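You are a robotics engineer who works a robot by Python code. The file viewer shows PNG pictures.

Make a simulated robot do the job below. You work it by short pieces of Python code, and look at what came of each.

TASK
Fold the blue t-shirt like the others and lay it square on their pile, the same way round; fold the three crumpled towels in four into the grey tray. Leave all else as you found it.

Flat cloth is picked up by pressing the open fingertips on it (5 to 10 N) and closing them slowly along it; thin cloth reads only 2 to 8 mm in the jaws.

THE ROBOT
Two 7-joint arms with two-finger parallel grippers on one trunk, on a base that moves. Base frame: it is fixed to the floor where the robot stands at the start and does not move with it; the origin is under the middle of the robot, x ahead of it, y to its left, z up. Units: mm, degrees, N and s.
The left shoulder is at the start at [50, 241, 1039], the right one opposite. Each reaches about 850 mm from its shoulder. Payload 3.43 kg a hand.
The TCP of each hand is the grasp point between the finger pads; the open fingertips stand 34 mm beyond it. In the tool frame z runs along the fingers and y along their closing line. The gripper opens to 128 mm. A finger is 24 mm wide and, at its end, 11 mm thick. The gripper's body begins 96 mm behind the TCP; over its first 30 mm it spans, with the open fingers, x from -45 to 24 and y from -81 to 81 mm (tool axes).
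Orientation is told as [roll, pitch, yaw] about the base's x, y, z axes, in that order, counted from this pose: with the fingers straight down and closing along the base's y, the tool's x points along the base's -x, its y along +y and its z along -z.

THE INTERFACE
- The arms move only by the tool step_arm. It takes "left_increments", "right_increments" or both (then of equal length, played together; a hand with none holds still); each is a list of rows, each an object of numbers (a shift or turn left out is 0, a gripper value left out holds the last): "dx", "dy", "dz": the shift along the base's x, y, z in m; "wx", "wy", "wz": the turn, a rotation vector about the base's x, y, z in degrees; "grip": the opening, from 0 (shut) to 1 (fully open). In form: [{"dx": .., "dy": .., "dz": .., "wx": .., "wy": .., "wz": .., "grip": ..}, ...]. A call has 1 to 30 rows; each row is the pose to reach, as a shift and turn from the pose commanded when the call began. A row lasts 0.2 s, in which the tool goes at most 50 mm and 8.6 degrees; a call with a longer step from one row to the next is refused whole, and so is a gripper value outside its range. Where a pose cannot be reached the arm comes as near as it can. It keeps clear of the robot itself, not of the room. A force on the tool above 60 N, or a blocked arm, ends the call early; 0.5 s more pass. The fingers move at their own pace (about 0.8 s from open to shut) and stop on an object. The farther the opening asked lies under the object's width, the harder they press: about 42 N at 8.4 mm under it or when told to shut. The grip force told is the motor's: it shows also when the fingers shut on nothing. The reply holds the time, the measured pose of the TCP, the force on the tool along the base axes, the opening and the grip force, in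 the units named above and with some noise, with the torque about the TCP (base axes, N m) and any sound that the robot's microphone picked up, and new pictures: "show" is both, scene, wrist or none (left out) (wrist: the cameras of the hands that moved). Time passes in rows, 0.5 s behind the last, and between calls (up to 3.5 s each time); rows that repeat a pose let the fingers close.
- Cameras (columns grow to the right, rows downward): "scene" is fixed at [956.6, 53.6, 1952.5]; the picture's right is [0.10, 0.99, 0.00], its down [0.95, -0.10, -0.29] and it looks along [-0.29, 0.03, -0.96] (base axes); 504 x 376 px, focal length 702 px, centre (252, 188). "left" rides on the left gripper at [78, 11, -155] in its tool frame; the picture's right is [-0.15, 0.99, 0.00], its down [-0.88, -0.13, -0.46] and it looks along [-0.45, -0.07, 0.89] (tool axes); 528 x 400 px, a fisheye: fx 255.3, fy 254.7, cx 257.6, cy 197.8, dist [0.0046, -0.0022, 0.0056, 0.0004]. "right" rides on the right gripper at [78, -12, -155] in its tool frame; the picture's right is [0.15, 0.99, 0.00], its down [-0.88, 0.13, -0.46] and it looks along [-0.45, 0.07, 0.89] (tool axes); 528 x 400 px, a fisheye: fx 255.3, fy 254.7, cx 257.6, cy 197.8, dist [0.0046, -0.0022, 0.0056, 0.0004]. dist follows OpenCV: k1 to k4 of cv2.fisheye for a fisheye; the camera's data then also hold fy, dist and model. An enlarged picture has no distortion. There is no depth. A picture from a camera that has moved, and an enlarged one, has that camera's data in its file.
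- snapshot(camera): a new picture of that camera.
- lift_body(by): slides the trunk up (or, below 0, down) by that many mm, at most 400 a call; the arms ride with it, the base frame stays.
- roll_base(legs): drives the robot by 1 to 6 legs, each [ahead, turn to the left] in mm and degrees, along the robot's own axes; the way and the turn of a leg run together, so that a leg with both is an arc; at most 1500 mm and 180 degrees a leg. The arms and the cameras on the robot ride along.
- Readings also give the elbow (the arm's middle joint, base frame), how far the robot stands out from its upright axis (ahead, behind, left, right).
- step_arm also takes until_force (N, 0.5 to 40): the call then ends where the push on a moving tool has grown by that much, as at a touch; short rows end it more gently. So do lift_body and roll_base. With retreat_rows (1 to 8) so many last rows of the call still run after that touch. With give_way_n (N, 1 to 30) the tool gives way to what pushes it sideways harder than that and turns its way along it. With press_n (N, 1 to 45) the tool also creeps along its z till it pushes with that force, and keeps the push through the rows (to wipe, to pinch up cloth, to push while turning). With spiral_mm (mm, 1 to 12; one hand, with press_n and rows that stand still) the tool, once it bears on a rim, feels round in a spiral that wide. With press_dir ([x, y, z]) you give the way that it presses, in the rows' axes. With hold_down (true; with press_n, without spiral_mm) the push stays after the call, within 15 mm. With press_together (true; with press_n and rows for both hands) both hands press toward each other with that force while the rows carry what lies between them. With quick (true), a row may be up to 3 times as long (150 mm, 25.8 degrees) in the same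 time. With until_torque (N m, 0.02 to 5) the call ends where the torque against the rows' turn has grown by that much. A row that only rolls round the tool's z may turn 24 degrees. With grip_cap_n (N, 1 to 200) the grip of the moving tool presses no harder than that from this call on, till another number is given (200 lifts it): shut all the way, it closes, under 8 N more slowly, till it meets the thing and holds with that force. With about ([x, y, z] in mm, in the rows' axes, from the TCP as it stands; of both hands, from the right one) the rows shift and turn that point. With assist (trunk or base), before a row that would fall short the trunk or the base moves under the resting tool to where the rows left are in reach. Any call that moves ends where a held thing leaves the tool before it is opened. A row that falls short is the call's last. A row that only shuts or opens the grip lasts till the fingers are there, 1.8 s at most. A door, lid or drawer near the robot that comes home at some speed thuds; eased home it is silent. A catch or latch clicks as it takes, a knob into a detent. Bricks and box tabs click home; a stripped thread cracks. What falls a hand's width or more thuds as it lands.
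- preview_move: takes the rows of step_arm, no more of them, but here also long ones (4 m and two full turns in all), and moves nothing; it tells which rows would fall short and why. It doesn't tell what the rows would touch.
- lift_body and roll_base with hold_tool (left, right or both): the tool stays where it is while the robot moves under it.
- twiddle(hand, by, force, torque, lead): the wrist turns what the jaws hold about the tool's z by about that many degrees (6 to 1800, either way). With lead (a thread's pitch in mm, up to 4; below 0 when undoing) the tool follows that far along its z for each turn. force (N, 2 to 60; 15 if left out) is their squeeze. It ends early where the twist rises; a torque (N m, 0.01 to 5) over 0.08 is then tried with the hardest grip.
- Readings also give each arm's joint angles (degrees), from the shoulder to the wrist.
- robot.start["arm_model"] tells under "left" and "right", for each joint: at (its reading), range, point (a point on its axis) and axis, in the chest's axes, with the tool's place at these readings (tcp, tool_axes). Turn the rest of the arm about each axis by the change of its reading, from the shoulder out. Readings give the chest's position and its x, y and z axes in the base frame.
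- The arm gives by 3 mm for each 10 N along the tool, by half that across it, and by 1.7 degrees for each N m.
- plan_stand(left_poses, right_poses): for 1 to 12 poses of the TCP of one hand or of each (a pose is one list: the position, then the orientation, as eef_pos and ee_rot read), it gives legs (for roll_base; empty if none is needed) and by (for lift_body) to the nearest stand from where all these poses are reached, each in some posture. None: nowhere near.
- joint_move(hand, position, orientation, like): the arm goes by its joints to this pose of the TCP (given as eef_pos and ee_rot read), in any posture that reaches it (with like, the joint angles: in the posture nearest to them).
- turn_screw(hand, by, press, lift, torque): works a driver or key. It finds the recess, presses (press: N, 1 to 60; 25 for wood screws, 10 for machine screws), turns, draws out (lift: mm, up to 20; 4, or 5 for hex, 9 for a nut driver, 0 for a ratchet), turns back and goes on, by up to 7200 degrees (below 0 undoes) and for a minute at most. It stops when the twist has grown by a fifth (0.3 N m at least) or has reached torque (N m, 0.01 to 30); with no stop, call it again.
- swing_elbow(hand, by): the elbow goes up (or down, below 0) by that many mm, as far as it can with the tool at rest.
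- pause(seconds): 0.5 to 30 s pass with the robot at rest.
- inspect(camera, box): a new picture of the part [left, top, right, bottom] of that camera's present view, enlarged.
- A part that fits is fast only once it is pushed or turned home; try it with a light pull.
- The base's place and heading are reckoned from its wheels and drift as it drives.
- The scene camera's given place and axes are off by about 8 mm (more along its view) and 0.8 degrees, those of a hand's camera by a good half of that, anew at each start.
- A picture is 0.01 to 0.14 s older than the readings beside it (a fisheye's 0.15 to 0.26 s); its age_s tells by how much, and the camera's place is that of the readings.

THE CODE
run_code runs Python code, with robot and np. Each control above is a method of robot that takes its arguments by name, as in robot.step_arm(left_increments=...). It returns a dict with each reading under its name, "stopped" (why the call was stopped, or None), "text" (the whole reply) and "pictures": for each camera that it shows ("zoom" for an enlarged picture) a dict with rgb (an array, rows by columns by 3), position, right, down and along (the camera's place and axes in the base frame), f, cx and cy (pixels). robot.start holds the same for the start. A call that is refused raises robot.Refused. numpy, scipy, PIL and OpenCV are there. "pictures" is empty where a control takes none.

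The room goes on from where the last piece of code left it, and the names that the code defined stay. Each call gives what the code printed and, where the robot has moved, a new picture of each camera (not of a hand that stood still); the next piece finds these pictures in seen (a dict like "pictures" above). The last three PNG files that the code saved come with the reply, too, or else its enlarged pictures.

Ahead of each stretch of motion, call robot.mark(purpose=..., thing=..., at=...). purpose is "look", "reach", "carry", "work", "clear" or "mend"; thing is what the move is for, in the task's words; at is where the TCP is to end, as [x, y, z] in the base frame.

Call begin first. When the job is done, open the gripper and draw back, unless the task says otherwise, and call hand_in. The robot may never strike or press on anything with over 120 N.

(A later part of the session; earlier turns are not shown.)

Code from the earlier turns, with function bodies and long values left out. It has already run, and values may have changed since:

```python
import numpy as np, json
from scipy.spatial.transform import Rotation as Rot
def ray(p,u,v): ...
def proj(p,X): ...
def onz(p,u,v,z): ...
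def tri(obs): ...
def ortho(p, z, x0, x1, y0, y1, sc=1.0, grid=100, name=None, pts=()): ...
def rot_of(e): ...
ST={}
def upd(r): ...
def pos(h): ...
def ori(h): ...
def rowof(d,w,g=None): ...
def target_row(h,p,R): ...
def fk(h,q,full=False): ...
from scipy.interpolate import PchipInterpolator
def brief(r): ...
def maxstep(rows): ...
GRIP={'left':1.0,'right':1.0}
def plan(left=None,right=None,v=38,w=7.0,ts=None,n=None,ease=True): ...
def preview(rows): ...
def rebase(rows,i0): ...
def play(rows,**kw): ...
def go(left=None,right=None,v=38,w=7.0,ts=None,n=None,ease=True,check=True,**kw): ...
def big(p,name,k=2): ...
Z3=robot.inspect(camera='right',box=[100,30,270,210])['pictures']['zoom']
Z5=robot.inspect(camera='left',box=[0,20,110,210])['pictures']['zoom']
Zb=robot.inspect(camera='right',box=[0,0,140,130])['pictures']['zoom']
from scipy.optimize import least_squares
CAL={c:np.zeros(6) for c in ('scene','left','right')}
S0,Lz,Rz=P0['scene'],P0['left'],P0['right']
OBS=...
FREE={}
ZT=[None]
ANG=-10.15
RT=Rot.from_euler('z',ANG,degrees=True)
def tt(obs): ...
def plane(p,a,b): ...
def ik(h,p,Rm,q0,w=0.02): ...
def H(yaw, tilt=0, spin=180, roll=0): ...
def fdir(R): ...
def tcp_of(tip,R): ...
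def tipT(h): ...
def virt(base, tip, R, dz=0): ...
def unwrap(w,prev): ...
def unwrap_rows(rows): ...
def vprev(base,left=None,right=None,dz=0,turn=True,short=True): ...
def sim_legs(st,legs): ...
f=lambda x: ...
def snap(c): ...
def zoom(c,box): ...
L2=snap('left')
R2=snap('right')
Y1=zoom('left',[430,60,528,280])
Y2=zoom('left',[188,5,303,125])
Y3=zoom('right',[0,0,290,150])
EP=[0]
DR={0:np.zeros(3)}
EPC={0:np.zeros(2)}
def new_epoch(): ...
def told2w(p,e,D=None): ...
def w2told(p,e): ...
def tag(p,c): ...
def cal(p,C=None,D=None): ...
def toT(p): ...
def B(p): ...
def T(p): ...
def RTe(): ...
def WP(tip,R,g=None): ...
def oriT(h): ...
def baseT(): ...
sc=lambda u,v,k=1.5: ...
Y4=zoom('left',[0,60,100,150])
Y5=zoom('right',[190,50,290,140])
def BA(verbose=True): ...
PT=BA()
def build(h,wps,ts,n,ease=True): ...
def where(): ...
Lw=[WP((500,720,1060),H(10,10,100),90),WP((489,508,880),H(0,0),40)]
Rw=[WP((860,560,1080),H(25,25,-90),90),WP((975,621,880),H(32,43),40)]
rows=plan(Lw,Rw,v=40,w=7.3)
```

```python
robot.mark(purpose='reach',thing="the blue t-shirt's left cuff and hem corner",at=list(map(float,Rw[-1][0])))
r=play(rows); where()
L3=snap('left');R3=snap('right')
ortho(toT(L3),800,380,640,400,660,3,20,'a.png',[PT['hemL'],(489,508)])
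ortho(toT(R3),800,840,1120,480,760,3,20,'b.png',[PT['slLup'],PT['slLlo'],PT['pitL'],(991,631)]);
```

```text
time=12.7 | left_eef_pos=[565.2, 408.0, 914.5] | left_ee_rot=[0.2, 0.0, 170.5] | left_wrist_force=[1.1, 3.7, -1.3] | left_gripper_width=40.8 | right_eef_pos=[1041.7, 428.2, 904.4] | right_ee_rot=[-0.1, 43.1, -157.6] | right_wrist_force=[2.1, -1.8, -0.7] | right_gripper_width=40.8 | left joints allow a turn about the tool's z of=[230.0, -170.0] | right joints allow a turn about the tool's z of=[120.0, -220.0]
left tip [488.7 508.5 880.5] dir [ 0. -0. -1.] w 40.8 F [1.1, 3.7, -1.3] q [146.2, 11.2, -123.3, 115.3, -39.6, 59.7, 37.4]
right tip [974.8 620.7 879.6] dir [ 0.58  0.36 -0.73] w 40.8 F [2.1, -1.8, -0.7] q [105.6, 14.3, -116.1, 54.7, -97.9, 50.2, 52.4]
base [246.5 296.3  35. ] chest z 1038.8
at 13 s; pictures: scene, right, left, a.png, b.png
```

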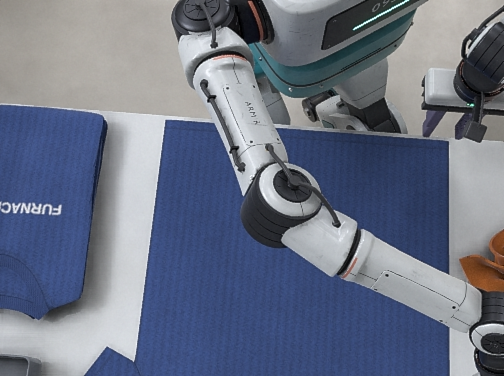

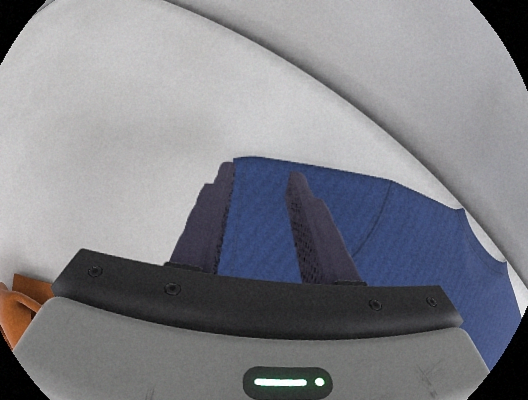

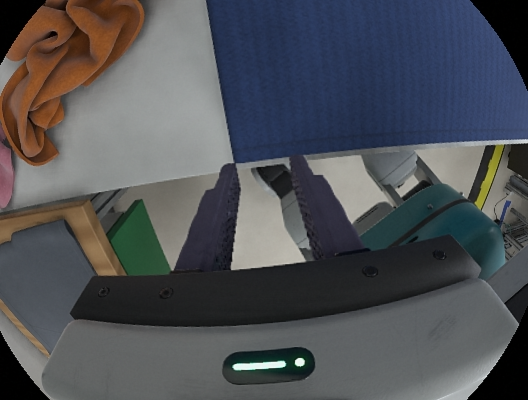

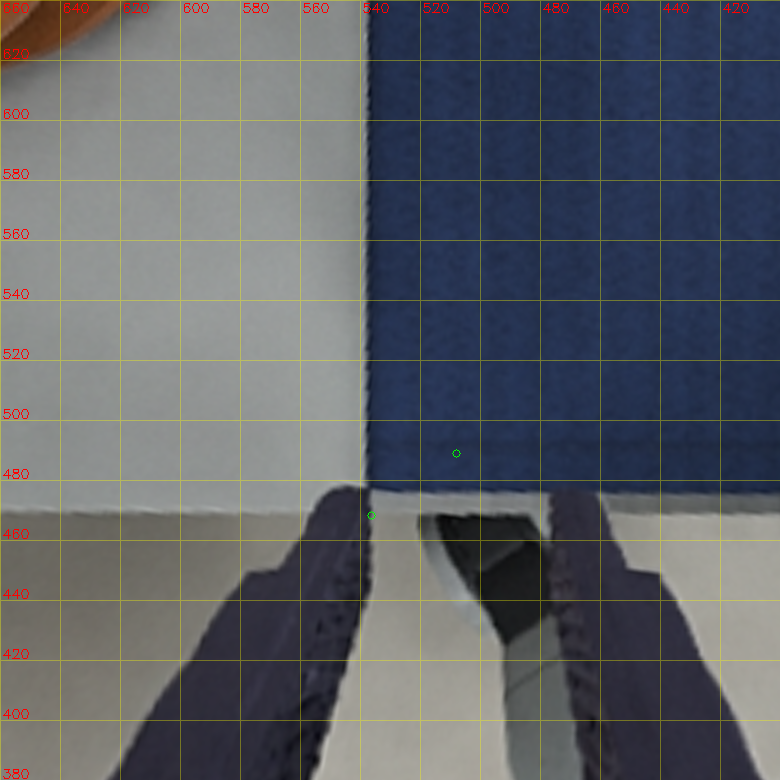

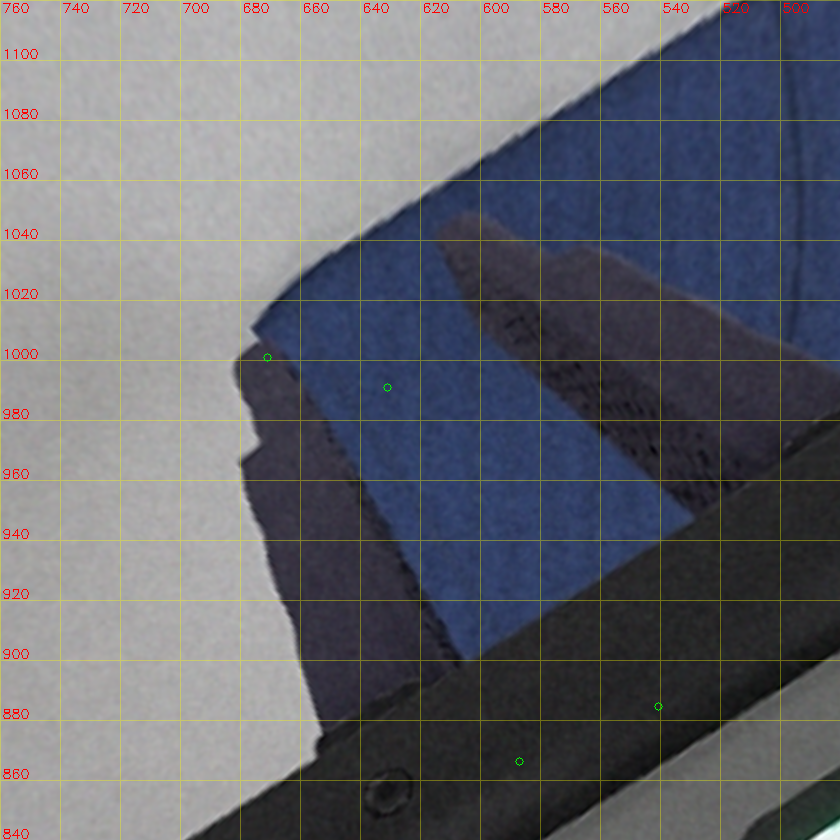

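```python
def pick(p,z,u,v): return tuple(proj(toT(p),[u,v,z]))
OBS['hemL'].append((L3,*pick(L3,800,476.5,537.3)))
OBS['slRup']=OBS['slRup']
OBS['slLup'].append((R3,*pick(R3,800,1010.5,676.3)))
OBS['shL'].append((R3,392,179.5)); OBS['neckR'].append((R3,506.5,262.5))
PT=BA(); print({k:v.round(0) for k,v in PT.items()}); where()
print(onz(toT(L3),*OBS['hemL'][-1][1:],PT['hemL'][2]),onz(toT(R3),*OBS['slLup'][-1][1:],PT['hemL'][2]))
Y6=zoom('left',[400,130,528,330])
```

```text
{'scene': array([ 1.52, -0.18,  0.46,  0.14,  0.16, -0.34]), 'left': array([-1.17,  4.13,  3.9 , -0.24, -0.09, -0.01]), 'right': array([-0.99,  0.5 ,  3.44,  0.79, -0.15, -0.34])} {0: array([0., 0., 0.]), 1: array([ 4.36,  6.14, -0.4 ])} z 802.3743968684468 rms 0.9424753479940995 3.175227063881465
{'hemR': array([473.,  37., 802.]), 'hemL': array([473., 536., 802.]), 'pitR': array([889.,  37., 802.]), 'slRlo': array([871., -10., 802.]), 'slRup': array([1003.,  -94.,  802.]), 'pitL': array([889., 541., 802.]), 'slLlo': array([871., 587., 802.]), 'slLup': array([1006.,  671.,  802.]), 'neckR': array([1181.,  212.,  802.]), 'shR': array([1115.,   77.,  802.]), 'shL': array([1118.,  502.,  802.])}
left tip [489.1 506.2 880.5] dir [ 0. -0. -1.] w 40.8 F [1.1, 3.7, -1.3] q [146.2, 11.2, -123.3, 115.3, -39.6, 59.7, 37.4]
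right tip [975.  619.4 879.6] dir [ 0.58  0.37 -0.73] w 40.8 F [2.1, -1.8, -0.7] q [105.6, 14.3, -116.1, 54.7, -97.9, 50.2, 52.4]
base [247.3 293.5  35.2] chest z 1038.8
[472.94777655 535.93548861 802.37439687] [1005.39037886  671.74120766  802.37439687]
at 13 s; pictures: 067_zoom.png
```

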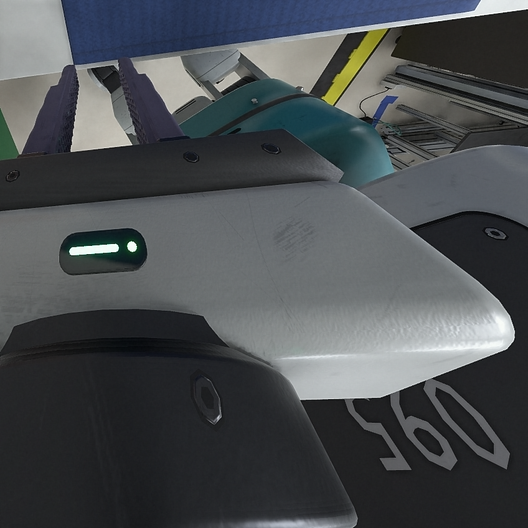

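```python
ZC=802.
def tipc(c,yaw,tilt,dz=0):
    # fingertip centre for a contact of the finger's lower edge at c=(u,v[,z])
    t=np.radians(tilt); a=np.radians(yaw); k=10*np.sign(tilt) if abs(tilt)>3 else 0
    zc=c[2] if len(c)>2 else ZC
    return np.array([c[0]+k*np.cos(t)*np.cos(a),c[1]+k*np.cos(t)*np.sin(a),zc+k*np.sin(t)+dz])
def CP(c,yaw,tilt,dz=0,g=None,roll=0,spin=180): return WP(tipc(c,yaw,tilt,dz),H(yaw,tilt,spin,roll),g)
def pinch(shift,F=7,n0=4,n=8,n1=2,**kw):
    # shift: {hand: (du,dv)} travel of the TCP while closing
    rows={}
    for h,sft in shift.items():
        d=RTe().apply([sft[0],sft[1],0]); g=GRIP[h]
        rows[h]=[rowof([0,0,0],[0,0,0],g) for i in range(n0)]+[rowof(d*(i+1)/n,[0,0,0],g*(1-(i+1)/n)) for i in range(n)]+[rowof(d,[0,0,0],0) for i in range(n1)]
    return play(rows,press_n=F,press_dir=[0,0,-1],**kw)
Lf=[CP((495,508),0,0,5),CP((495,488),0,0),CP((495,470),0,0,40),CP((495,427),0,0,55),CP((495,385),0,0,35),CP((495,366),0,0,8)]
Rf=[CP((995.5,631.3),32,43,5),CP((1006,614),32,43),CP((1006,560),25,42,100),CP((1006,427),8,35,150),CP((1006,295),-10,30,95),CP((1006,240),-20,28,10)]
print(preview(plan(Lf,Rf)))
r=go([Lf[0]],[Rf[0]],v=25)
where()
```

```text
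every row is in reach
time=14.0 | left_eef_pos=[571.5, 407.7, 840.2] | left_ee_rot=[-0.3, -0.2, 169.9] | left_wrist_force=[-0.8, 1.0, -0.2] | left_gripper_width=40.8 | right_eef_pos=[1070.5, 440.3, 839.3] | right_ee_rot=[0.0, 42.9, -158.0] | right_wrist_force=[4.0, -0.9, -3.2] | right_gripper_width=40.8 | left joints allow a turn about the tool's z of=[230.0, -170.0] | right joints allow a turn about the tool's z of=[130.0, -210.0]
left tip [495.3 507.3 806.2] dir [-0.    0.01 -1.  ] w 40.8 F [-0.8, 1.0, -0.2] q [139.4, 5.0, -129.2, 117.3, -47.2, 48.5, 41.6]
right tip [1001.3  636.   814.4] dir [ 0.58  0.36 -0.73] w 40.8 F [4.0, -0.9, -3.2] q [95.0, 7.2, -114.8, 37.2, -96.5, 44.9, 44.6]
base [247.3 293.5  35.2] chest z 1038.8
at 14 s; pictures: scene, right, left
```

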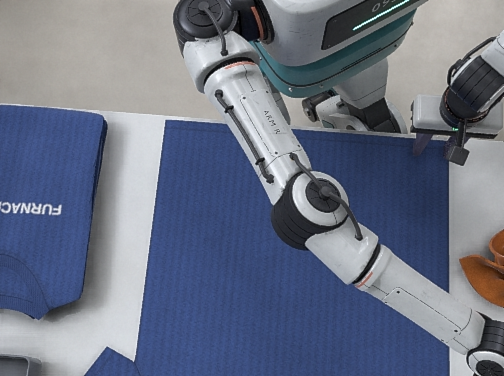

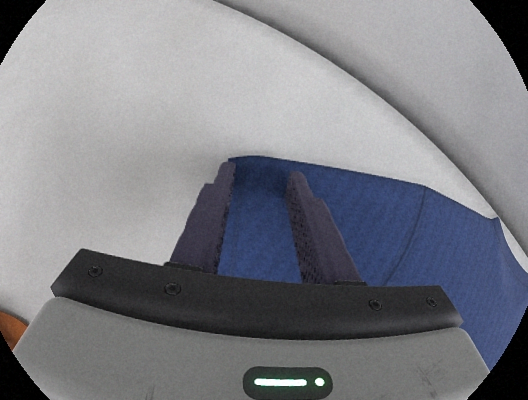

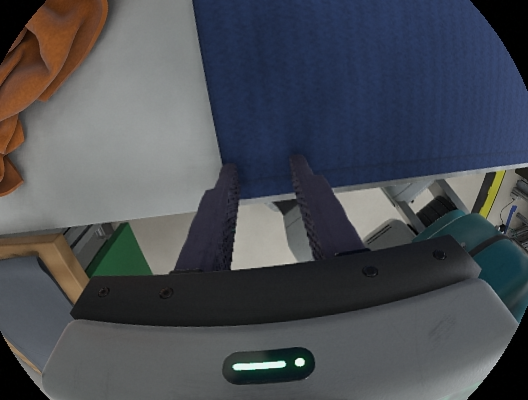

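```python
r=pinch({'left':(0,-20),'right':(10.6,-17)},F=7)
print(r['text']); where()
Y7=zoom('left',[200,110,340,250]);Y8=zoom('right',[190,110,330,250])
```

```text
time=17.0 | left_eef_pos=[567.8, 388.4, 836.4] | left_ee_rot=[-0.4, 0.2, 170.0] | left_wrist_force=[0.1, 3.1, 8.0] | left_gripper_width=5.6 | right_eef_pos=[1078.2, 422.8, 834.8] | right_ee_rot=[-0.2, 43.7, -157.8] | right_wrist_force=[1.2, -0.4, 5.9] | right_gripper_width=2.8 | left_mean force=[0.27, 3.27, 6.63] | right_mean force=[1.14, -1.49, 6.61] | left joints allow a turn about the tool's z of=[230.0, -130.0] | right joints allow a turn about the tool's z of=[130.0, -210.0]
time: 17.0
left_eef_pos: [567.8, 388.4, 836.4]
left_ee_rot: [-0.4, 0.2, 170.0]
left_wrist_force: [0.1, 3.1, 8.0]
left_mean force: [0.27, 3.27, 6.63]
left_wrist_torque: [-0.33, 0.1, -0.13]
left_gripper_width: 5.6
left_grasp_force: 8.1
left_joint angles: [139.5, 2.0, -127.6, 117.4, -47.0, 47.1, 44.7]
left_elbow: [423.0, 564.0, 1267.0]
right_eef_pos: [1078.2, 422.8, 834.8]
right_ee_rot: [-0.2, 43.7, -157.8]
right_wrist_force: [1.2, -0.4, 5.9]
right_mean force: [1.14, -1.49, 6.61]
right_wrist_torque: [0.6, -0.09, 0.2]
right_gripper_width: 2.8
right_grasp_force: 42.6
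right_joint angles: [95.0, 10.6, -115.3, 40.6, -97.9, 42.7, 45.4]
right_elbow: [732.0, 139.0, 1057.0]
left joints allow a turn about the tool's z of: [230.0, -130.0]
right joints allow a turn about the tool's z of: [130.0, -210.0]
trunk travel left (down, up): [-210.0, 191.0]
robot x, y, heading: [290.8, 239.2, 25.4]
stands out: [820.0, 280.0, 310.0, 350.0]
chest position: [287.5, 239.2, 1038.9]
chest axes: [[0.9034, 0.4287, 0.0015], [-0.4287, 0.9035, -0.0004], [-0.0015, -0.0003, 1.0]]
left tip [495.1 487.7 802.4] dir [ 0.    0.01 -1.  ] w 5.6 F [0.1, 3.1, 8.0] q [139.5, 2.0, -127.6, 117.4, -47.0, 47.1, 44.7]
right tip [1012.1  620.4  810.2] dir [ 0.58  0.37 -0.72] w 2.8 F [1.2, -0.4, 5.9] q [95.0, 10.6, -115.3, 40.6, -97.9, 42.7, 45.4]
base [247.3 293.5  35.2] chest z 1038.9
at 17 s; pictures: scene, right, left, 073_zoom.png, 074_zoom.png
```

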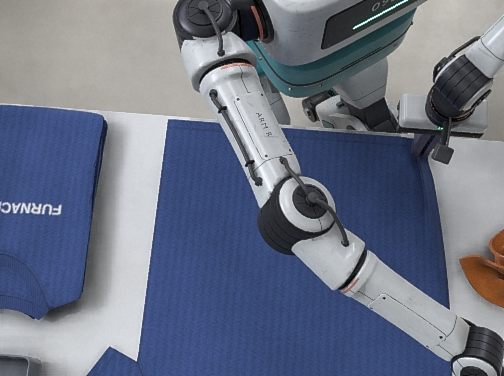

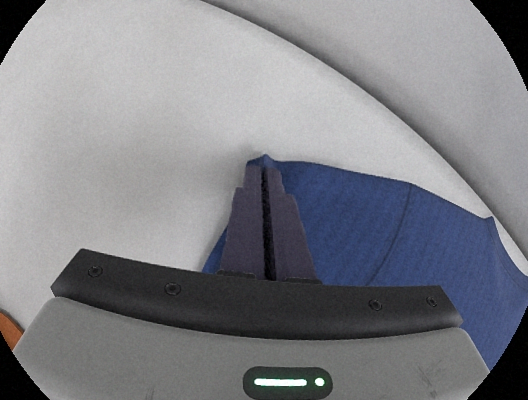

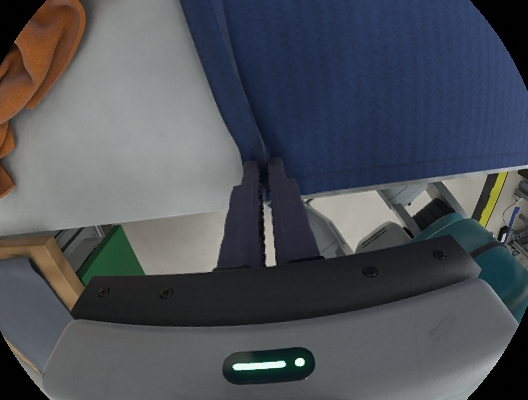

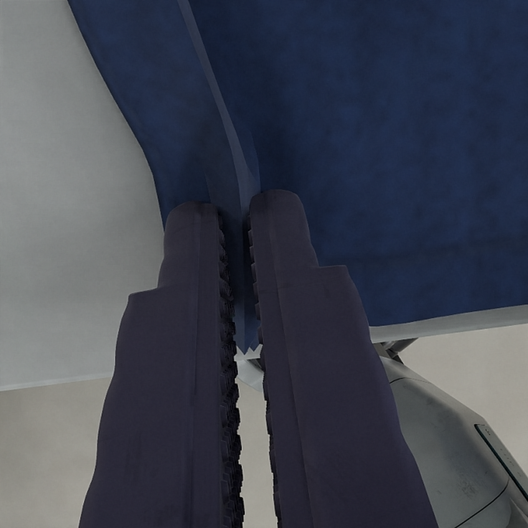

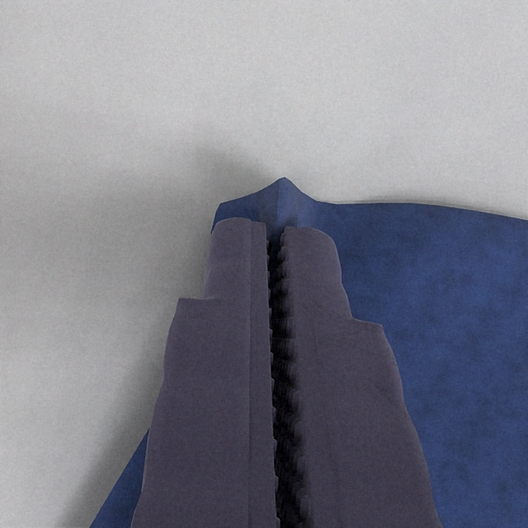

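```python
Lf=[CP((495,474),0,0,35),CP((495,430),0,0,50),CP((495,390),0,0,32),CP((495,372),0,0,9)]
Rf=[CP((1006,562),25,42,95),CP((1006,430),8,35,145),CP((1006,300),-10,30,90),CP((1006,243),-20,28,10)]
robot.mark(purpose='work',thing="the blue t-shirt's left side",at=list(map(float,Rf[-1][0])))
r=go(Lf,Rf,v=28); where()
L4=snap('left');R4=snap('right');S4=snap('scene')
ortho(toT(S4),805,440,960,0,600,1.4,50,'a.png')
ortho(toT(R4),805,840,1220,0,600,1.4,50,'b.png');
```

```text
time=21.2 | left_eef_pos=[548.0, 274.6, 842.7] | left_ee_rot=[0.1, -0.2, 170.4] | left_wrist_force=[2.2, 0.6, 3.9] | left_gripper_width=5.6 | right_eef_pos=[1025.0, 64.1, 842.8] | right_ee_rot=[-0.1, 27.4, 150.1] | right_wrist_force=[-0.1, 0.8, 4.3] | right_gripper_width=2.8 | left joints allow a turn about the tool's z of=[250.0, -20.0] | right joints allow a turn about the tool's z of=[90.0, -250.0]
left tip [494.7 371.9 808.7] dir [-0. -0. -1.] w 5.6 F [2.2, 0.6, 3.9] q [142.0, -13.2, -115.8, 110.5, -39.6, 47.9, 55.3]
right tip [1015.3  240.   812.6] dir [ 0.43 -0.16 -0.89] w 2.8 F [-0.1, 0.8, 4.3] q [111.8, 51.4, -122.5, 77.9, -101.2, 73.4, 83.1]
base [247.3 293.6  35.2] chest z 1039.0
at 22 s; pictures: scene, right, left, a.png, b.png
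```

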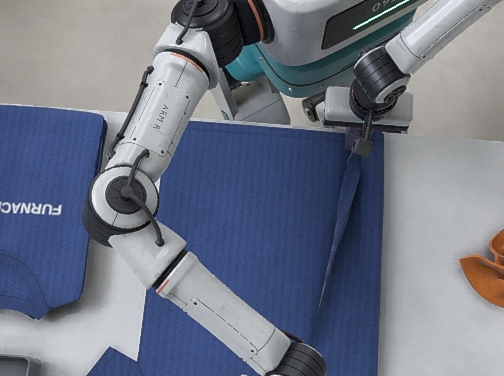

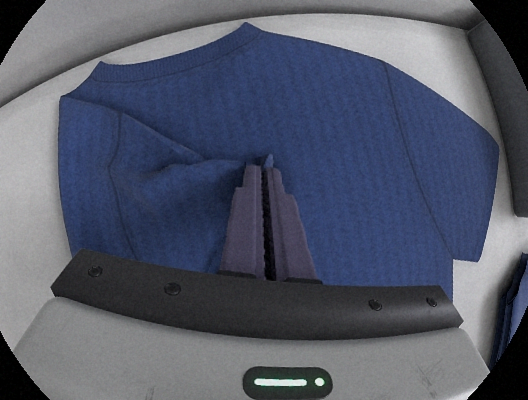

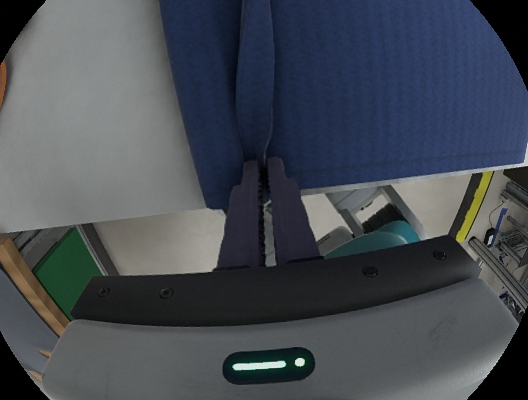

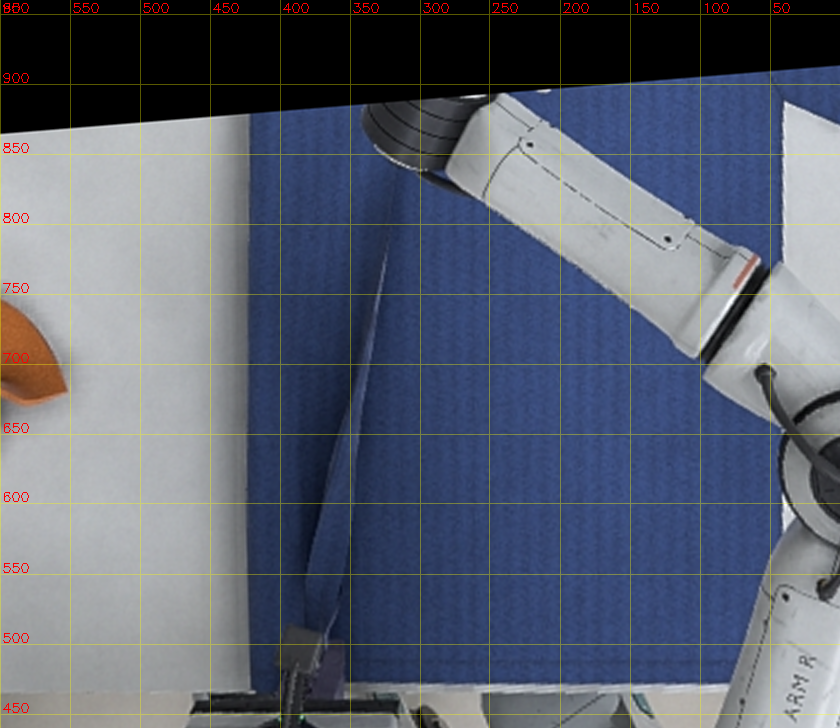

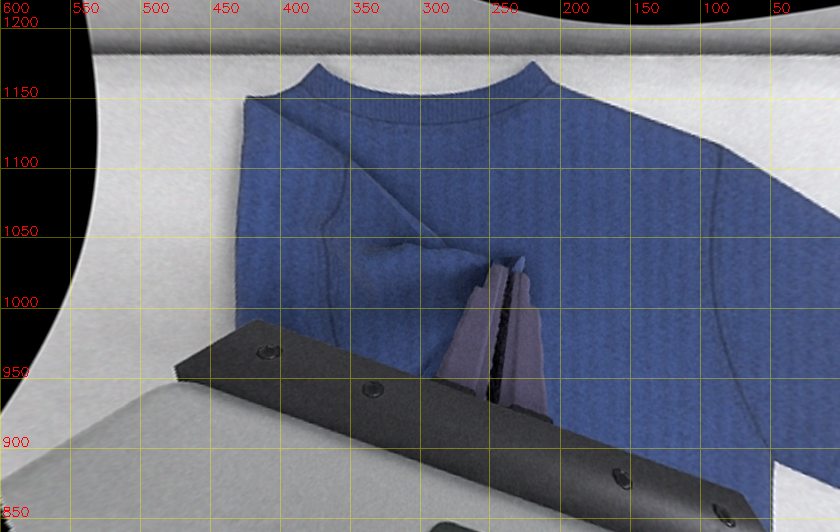

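```python
Lr=[CP((495,366),0,0,10,34),CP((500,325),0,0,16,40),CP((520,340),0,0,110,40)]
Rr=[CP((1004,238),-20,28,11,34),CP((990,197),-20,28,17,40),CP((950,230),-10,28,120,40)]
robot.mark(purpose='clear',thing="the blue t-shirt's left side",at=list(map(float,Rr[-1][0])))
r=go(Lr,Rr,ts=np.array([0.35,0.62,1]),n=12); where()
L4=snap('left');R4=snap('right');S4=snap('scene')
ortho(toT(S4),805,440,960,0,600,1.4,50,'a.png')
ortho(toT(R4),805,840,1220,-120,600,1.4,50,'b.png');
```

```text
time=25.2 | left_eef_pos=[567.6, 238.7, 945.6] | left_ee_rot=[0.2, -0.1, 170.3] | left_wrist_force=[0.1, 2.9, -0.2] | left_gripper_width=39.2 | right_eef_pos=[965.1, 58.4, 953.6] | right_ee_rot=[0.1, 27.6, 160.2] | right_wrist_force=[0.0, -1.8, -1.6] | right_gripper_width=39.2 | left joints allow a turn about the tool's z of=[250.0, -100.0] | right joints allow a turn about the tool's z of=[100.0, -240.0]
left tip [520.1 339.8 911.6] dir [-0. -0. -1.] w 39.2 F [0.1, 2.9, -0.2] q [126.8, -8.5, -91.3, 96.0, -53.9, 80.2, 65.9]
right tip [958.  226.8 923.5] dir [ 0.46 -0.08 -0.89] w 39.2 F [0.0, -1.8, -1.6] q [128.4, 60.9, -119.0, 93.8, -98.6, 86.6, 74.0]
base [247.3 293.5  35.2] chest z 1038.9
at 25 s; pictures: scene, right, left, a.png, b.png
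```

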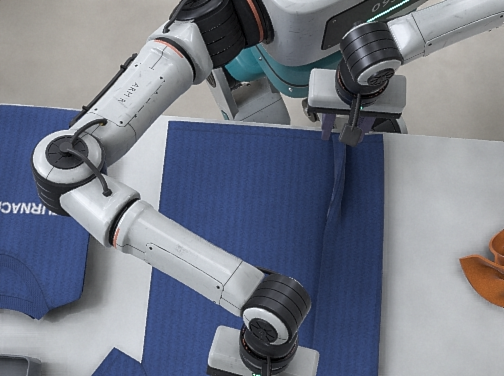

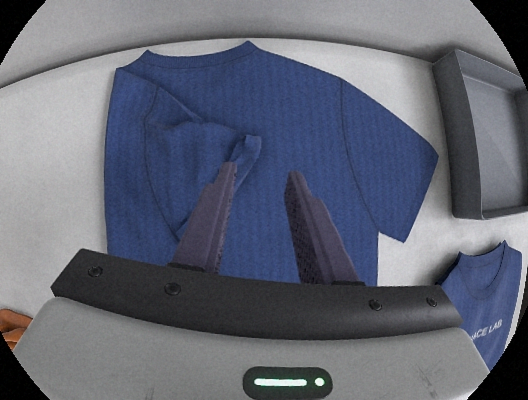

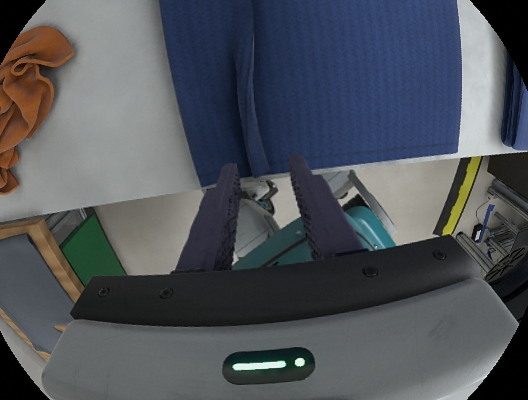

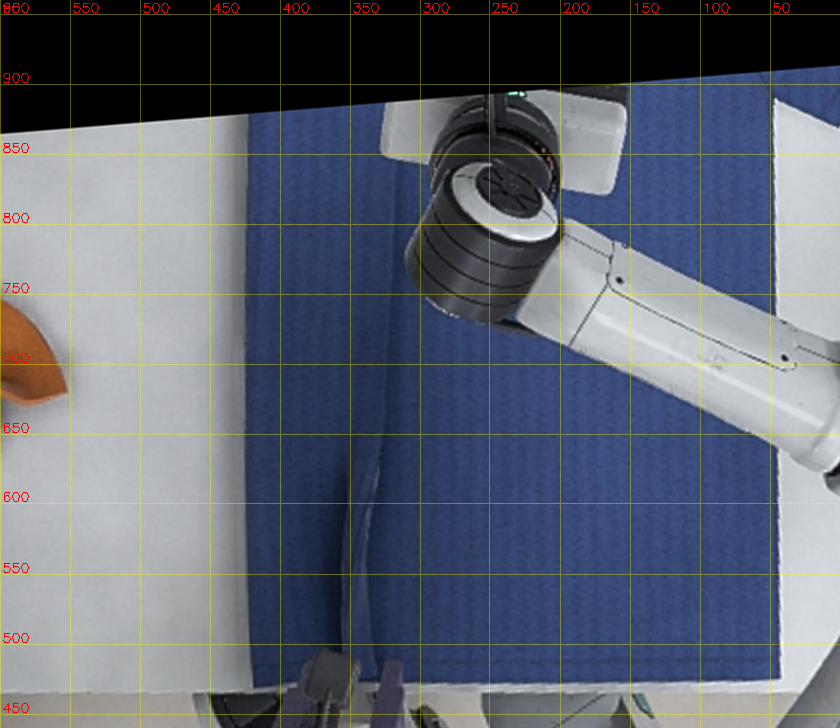

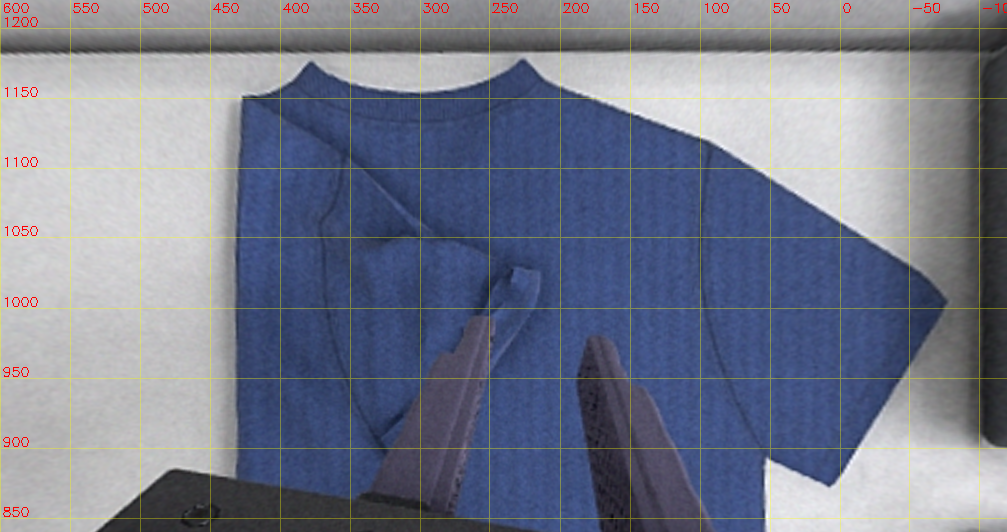

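```python
Y7=zoom('left',[170,20,340,200]);Y8=zoom('right',[130,80,290,250]);Y9=zoom('scene',[280,120,400,300])
```

```text
at 25 s; pictures: 088_zoom.png, 089_zoom.png, 090_zoom.png
```

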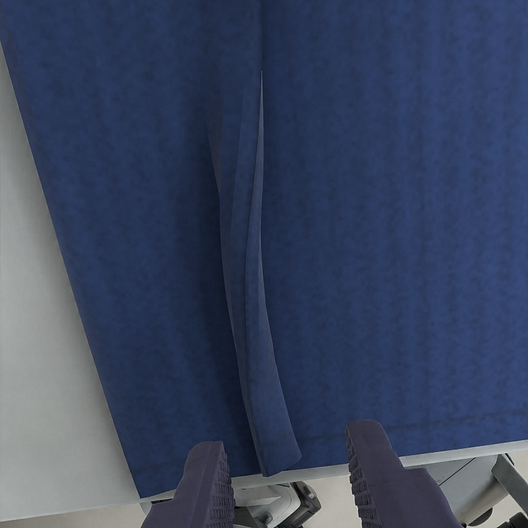

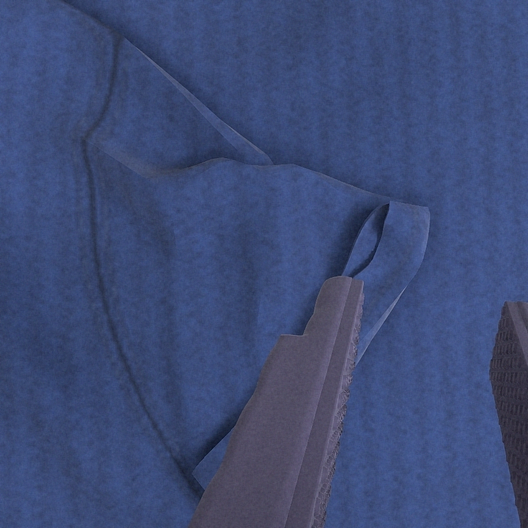

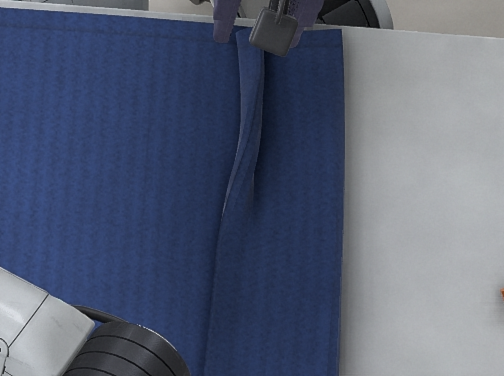

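```python
def VW(base,tip,R,g=None):
    p,Rr=virt(base,tip,R); return (p,Rr,None if g is None else g/128)
b=baseT(); tgt=(b[0],b[1],-35.)
Lw=[WP((620,620,960),H(15,15),38),VW(tgt,(965,-35,920),H(-32,43),36)]
Rw=[WP((760,280,950),H(25,12),38),VW(tgt,(497,53,900),H(0,0),36)]
rows=plan(Lw,Rw,v=42,w=7.3); t=preview(rows); print(len(rows['left']),t)
assert 'every row' in t
robot.mark(purpose='reach',thing="the blue t-shirt's right cuff and hem corner",at=list(map(float,B((940,-20,945)))))
r=play(rows); where()
r=upd(robot.roll_base(legs=[[0,float(-35-baseT()[2])]])); brief(r); new_epoch(); where()
L5=snap('left');R5=snap('right');S5=snap('scene')
ortho(toT(L5),802,840,1200,-200,250,2,50,'a.png')
ortho(toT(R5),802,400,750,-150,300,2,50,'b.png');
```

```text
15 every row is in reach
time=28.6 | left_eef_pos=[910.1, 689.9, 944.4] | left_ee_rot=[-0.1, 43.2, -151.7] | left_wrist_force=[-0.6, -1.9, -1.7] | left_gripper_width=36.4 | right_eef_pos=[622.4, 338.3, 933.4] | right_ee_rot=[0.3, -0.1, -119.4] | right_wrist_force=[0.2, 1.3, 0.1] | right_gripper_width=36.0 | left joints allow a turn about the tool's z of=[220.0, -120.0] | right joints allow a turn about the tool's z of=[170.0, -230.0]
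left tip [799.6 857.  919.6] dir [ 0.54  0.42 -0.73] w 36.4 F [-0.6, -1.9, -1.7] q [108.1, 13.8, -112.0, 54.9, -97.9, 55.4, 51.1]
right tip [557.5 447.2 899.4] dir [ 0. -0. -1.] w 36.0 F [0.2, 1.3, 0.1] q [124.0, 23.7, -100.5, 112.4, -59.8, 82.8, 48.5]
base [247.3 293.5  35.2] chest z 1038.7
time=32.2 | left_eef_pos=[919.4, -197.8, 944.0] | left_ee_rot=[-0.1, 43.2, 137.7] | left_wrist_force=[-0.3, -1.4, -0.4] | left_gripper_width=36.4 | right_eef_pos=[492.0, -44.2, 933.4] | right_ee_rot=[0.2, 0.0, 170.0] | right_wrist_force=[0.2, -1.0, -1.4] | right_gripper_width=36.0
left tip [960.5 -43.1 919.2] dir [ 0.58 -0.37 -0.73] w 36.4 F [-0.3, -1.4, -0.4] q [108.1, 13.8, -112.0, 54.9, -98.0, 55.3, 51.1]
right tip [493.6  48.2 899.4] dir [-0. -0. -1.] w 36.0 F [0.2, -1.0, -1.4] q [123.9, 24.0, -100.5, 112.5, -60.0, 82.8, 48.5]
base [247.3 290.5 -35.6] chest z 1038.7
at 32 s; pictures: scene, right, left, a.png, b.png
```

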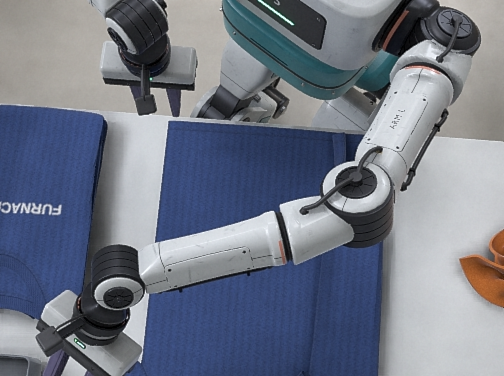

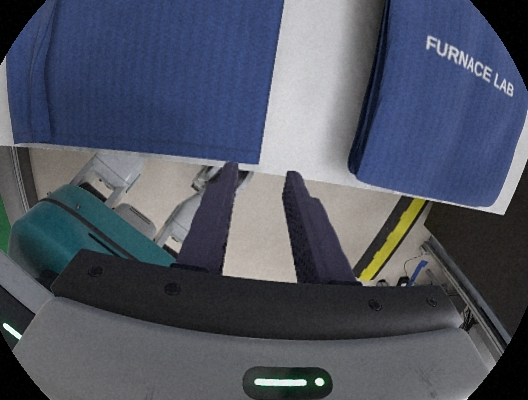

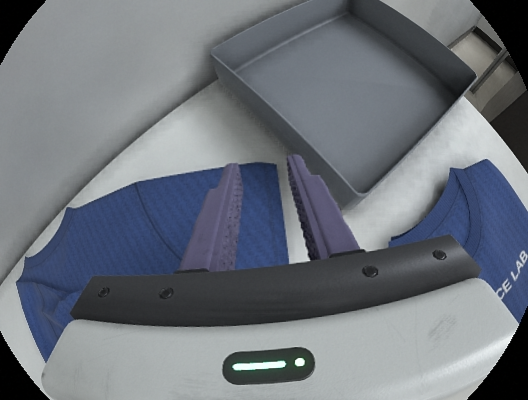

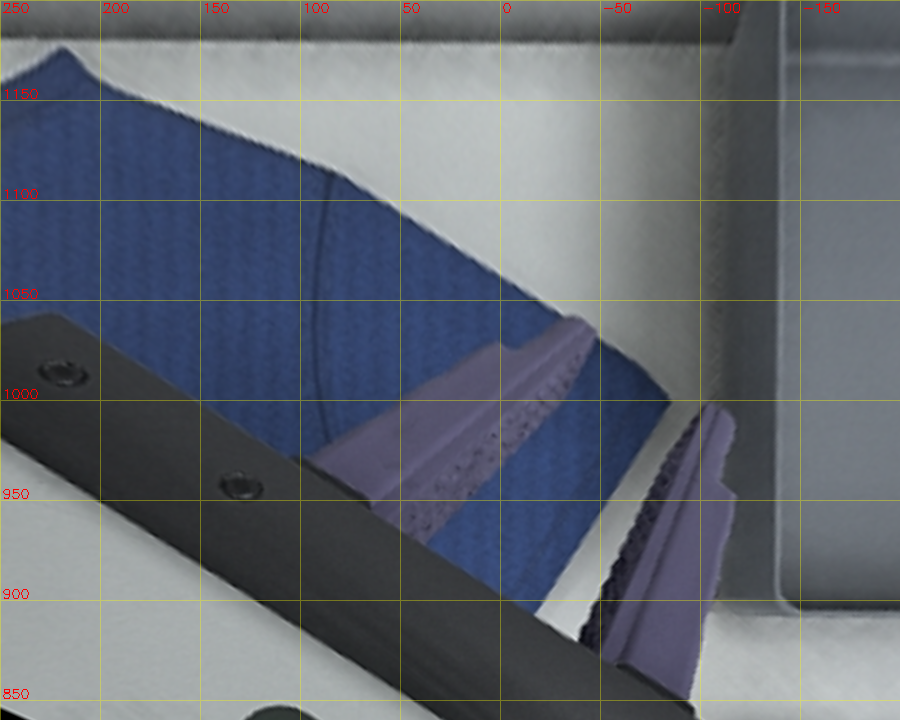

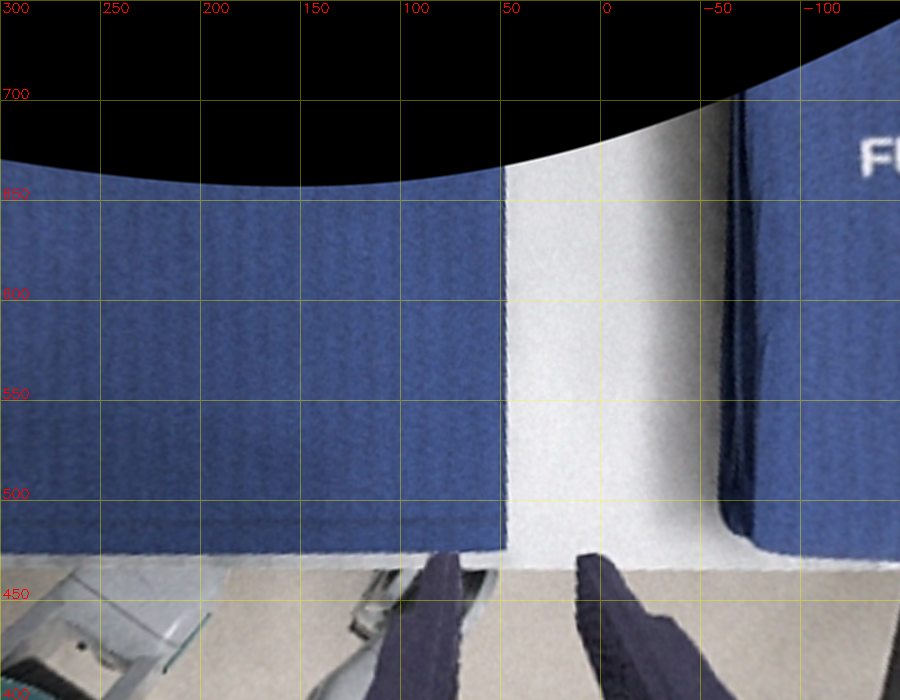

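```python
Ya=zoom('left',[200,0,490,220]);Yb=zoom('right',[340,0,528,225]);Yc=zoom('left',[420,0,528,130])
big(Ya,'a.png',1.5);big(Yb,'b.png',1.5);big(Yc,'c.png',1)
```

```text
at 32 s; pictures: a.png, b.png, c.png
```

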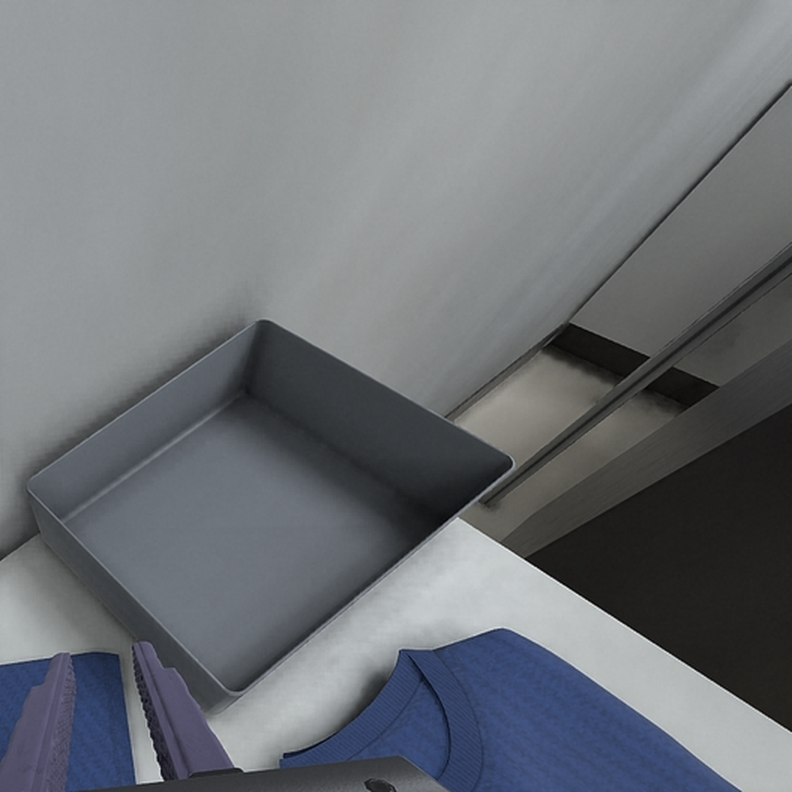

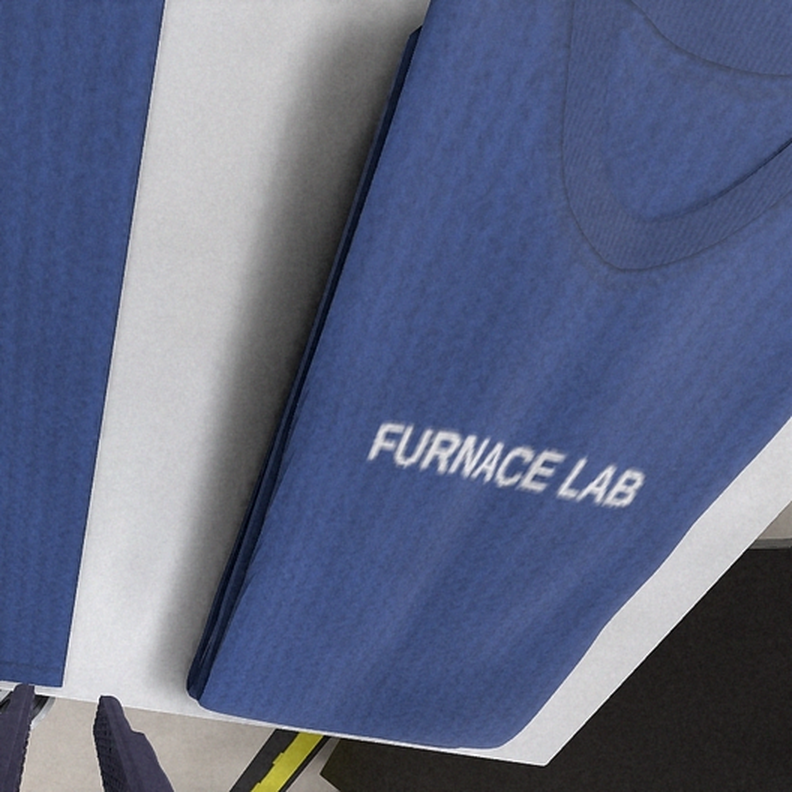

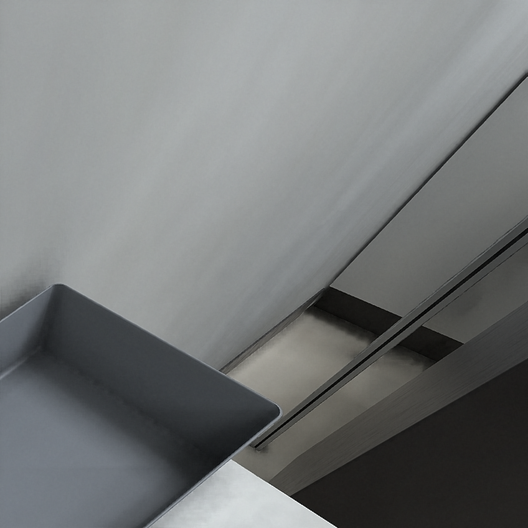

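```python
FREE.update({'trayNR':[(Ya,*sc(517,463)),(Z3,148,369),(Z5,89,450)],
'trayNL':[(Ya,*sc(234,698)),(Z3,401,400)],
'trayFL':[(Ya,*sc(24,486)),(Z3,403,516)],
'pnR':[(Ya,*sc(400,650)),(Z3,273,320),(Z5,163,423)],
'pnL':[(Ya,*sc(281,755)),(Z3,397,334),(Z5,238,427),(S0,39,320)],
'F':[(Yb,*sc(381,424)),(Z3,395,199),(S0,61,215),(Z5,169,356)],
'tabNR':[(Yb,*sc(546,767)),(Zb,296,236)],
'hemR2':[(Yb,*sc(62,687)),(S5,168.5,121)]})
PT=BA()
LM={k:tri([(toT(p),u,v) for p,u,v in ob])[0] for k,ob in FREE.items()}
for k in FREE: print(k,tt(FREE[k]))
print('trayFR',onz(toT(Ya),*sc(263,317),LM['trayNR'][2]).round(0))
print('cuff up',onz(toT(L5),276.5,164,802).round(1),'cuff pt',onz(toT(L5),288,259,802).round(1),'neckR',onz(toT(L5),67.5,207,802).round(1),'hem',onz(toT(R5),260,164.5,802).round(1))
where()
ortho(toT(Yb),836,430,850,-400,0,2,20,'a.png');
```

```text
{'scene': array([ 2.11, -0.27,  0.86,  0.08,  0.13, -0.29]), 'left': array([-2.57,  3.59,  5.65, -0.18, -0.02,  0.13]), 'right': array([-1.78,  2.07,  7.95,  1.15, -0.06, -0.2 ])} {0: array([0., 0., 0.]), 1: array([ 4.62,  6.35, -0.48]), 2: array([2.26, 1.43, 0.2 ])} z 799.432728077679 rms 0.9967979932470608 4.4404309545548415
trayNR (array([ 899., -418.,  868.]), [0.7, 1.1, 0.8])
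trayNL (array([ 898., -106.,  870.]), [1.1, 1.1])
trayFL (array([1171., -109.,  870.]), [1.2, 1.2])
pnR (array([ 841., -266.,  819.]), [0.9, 0.9, 1.2])
pnL (array([ 838., -121.,  817.]), [3.2, 3.8, 2.0, 0.3])
F (array([ 667., -110.,  834.]), [1.0, 0.7, 1.4, 1.8])
tabNR (array([ 465., -444.,  795.]), [0.5, 0.5])
hemR2 (array([474.,  43., 799.]), [0.0, 0.0])
trayFR [1175. -422.  868.]
cuff up [1002.4  -83.1  802. ] cuff pt [900.8 -17.8 802. ] neckR [1174.8  219.2  802. ] hem [475.6  42.  802. ]
left tip [962.7 -40.7 919.2] dir [ 0.58 -0.36 -0.73] w 36.4 F [-0.3, -1.4, -0.4] q [108.1, 13.8, -112.0, 54.9, -98.0, 55.3, 51.1]
right tip [494.9  45.8 899.4] dir [ 0. -0. -1.] w 36.0 F [0.2, -1.0, -1.4] q [123.9, 24.0, -100.5, 112.5, -60.0, 82.8, 48.5]
base [246.1 285.5 -35. ] chest z 1038.7
at 32 s; pictures: a.png
```

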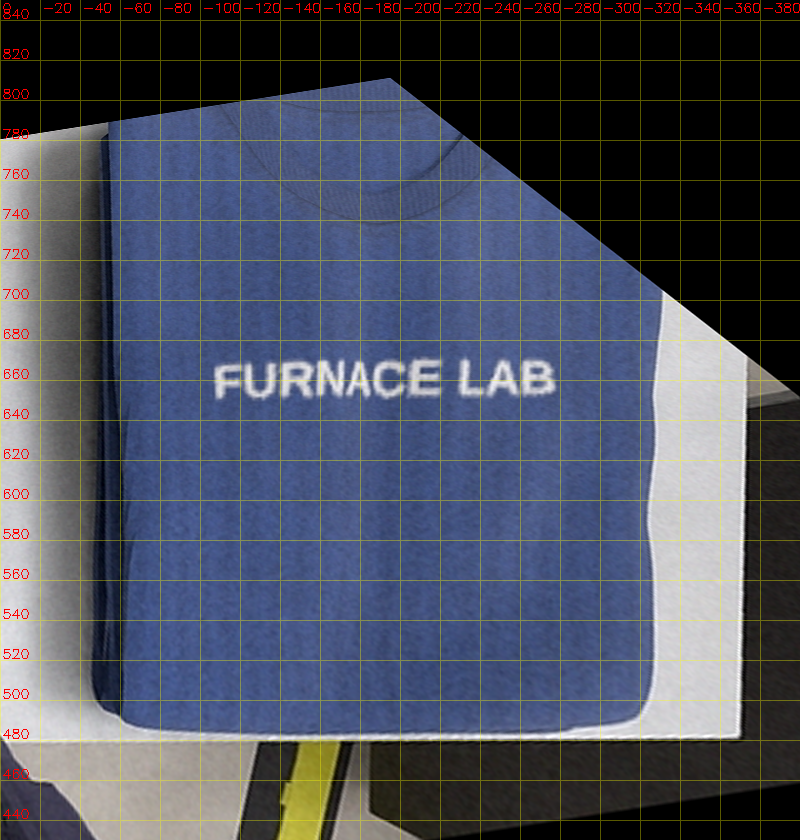

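```python
ZT[0]=802.; PT=BA(); LM={k:tri([(toT(p),u,v) for p,u,v in ob])[0] for k,ob in FREE.items()}
cu=onz(toT(L5),276.5,164,802)[:2]; c2=onz(toT(L5),288,259,802)[:2]; hm=onz(toT(R5),260,164.5,802)[:2]; nk=onz(toT(L5),67.5,207,802)[:2]
d=(cu-c2)/np.linalg.norm(cu-c2); m=np.array([-d[1],d[0]]); E=cu-28*d; print(cu,hm,nk,d,m)
Lf=[CP(E+10*m,-32,43,4),CP(E+27*m,-32,43),CP((995,15),-25,42,100),CP((995,150),-8,35,150),CP((995,285),10,30,95),CP((995,338),20,28,10)]
Rf=[CP(hm+[21,10],0,0,4),CP(hm+[21,27],0,0),CP((496,90),0,0,42),CP((496,144),0,0,60),CP((496,196),0,0,38),CP((496,216),0,0,9)]
t=preview(plan(Lf,Rf)); print(t); assert 'every' in t
r=go([Lf[0]],[Rf[0]],v=32)
r=pinch({'left':17*m,'right':(0,17)},F=7,n0=3,n=7,n1=3); where()
Y7=zoom('left',[200,110,340,250]);Y8=zoom('right',[190,110,330,250])
```

```text
{'scene': array([ 1.91, -0.6 ,  1.21,  0.14,  0.12, -0.31]), 'left': array([-3.13,  3.93,  4.26, -0.18, -0.  ,  0.08]), 'right': array([-1.94,  2.2 ,  6.57,  1.09, -0.03, -0.24])} {0: array([0., 0., 0.]), 1: array([ 3.31,  4.92, -0.42]), 2: array([1.56, 1.08, 0.16])} z 801.9223742423974 rms 0.9920594112584507 4.509082589068996
[1001.56509197  -83.74887663] [474.55071416  41.36554554] [1174.57229559  219.71805005] [ 0.84101332 -0.54101442] [0.54101442 0.84101332]
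every row is in reach
time=33.7 | left_eef_pos=[942.1, -224.5, 837.9] | left_ee_rot=[-0.1, 43.0, 137.7] | left_wrist_force=[1.2, -0.3, 2.2] | left_gripper_width=36.4 | right_eef_pos=[494.4, -38.3, 839.5] | right_ee_rot=[0.3, 0.0, 169.9] | right_wrist_force=[1.5, 0.5, 0.8] | right_gripper_width=36.0 | left joints allow a turn about the tool's z of=[210.0, -130.0] | right joints allow a turn about the tool's z of=[160.0, -230.0]
time=36.5 | left_eef_pos=[954.0, -213.0, 834.9] | left_ee_rot=[0.3, 43.4, 137.5] | left_wrist_force=[-2.0, -1.3, 6.9] | left_gripper_width=2.4 | right_eef_pos=[497.7, -21.7, 836.7] | right_ee_rot=[0.2, 0.1, 169.6] | right_wrist_force=[0.6, -1.7, 7.5] | right_gripper_width=0.0 | left_mean force=[-1.96, -1.08, 7.02] | right_mean force=[0.71, -2.11, 5.84] | left joints allow a turn about the tool's z of=[220.0, -130.0] | right joints allow a turn about the tool's z of=[170.0, -230.0]
left tip [998.5 -50.8 810.2] dir [ 0.58 -0.37 -0.73] w 2.4 F [-2.0, -1.3, 6.9] q [94.2, 8.9, -112.5, 39.8, -100.2, 44.5, 45.8]
right tip [495.7  68.2 802.7] dir [ 0. -0. -1.] w 0.0 F [0.6, -1.7, 7.5] q [114.8, 18.6, -107.4, 117.2, -72.4, 72.1, 57.3]
base [245.5 285.  -35.1] chest z 1038.8
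at 36 s; pictures: scene, right, left, 105_zoom.png, 106_zoom.png
```

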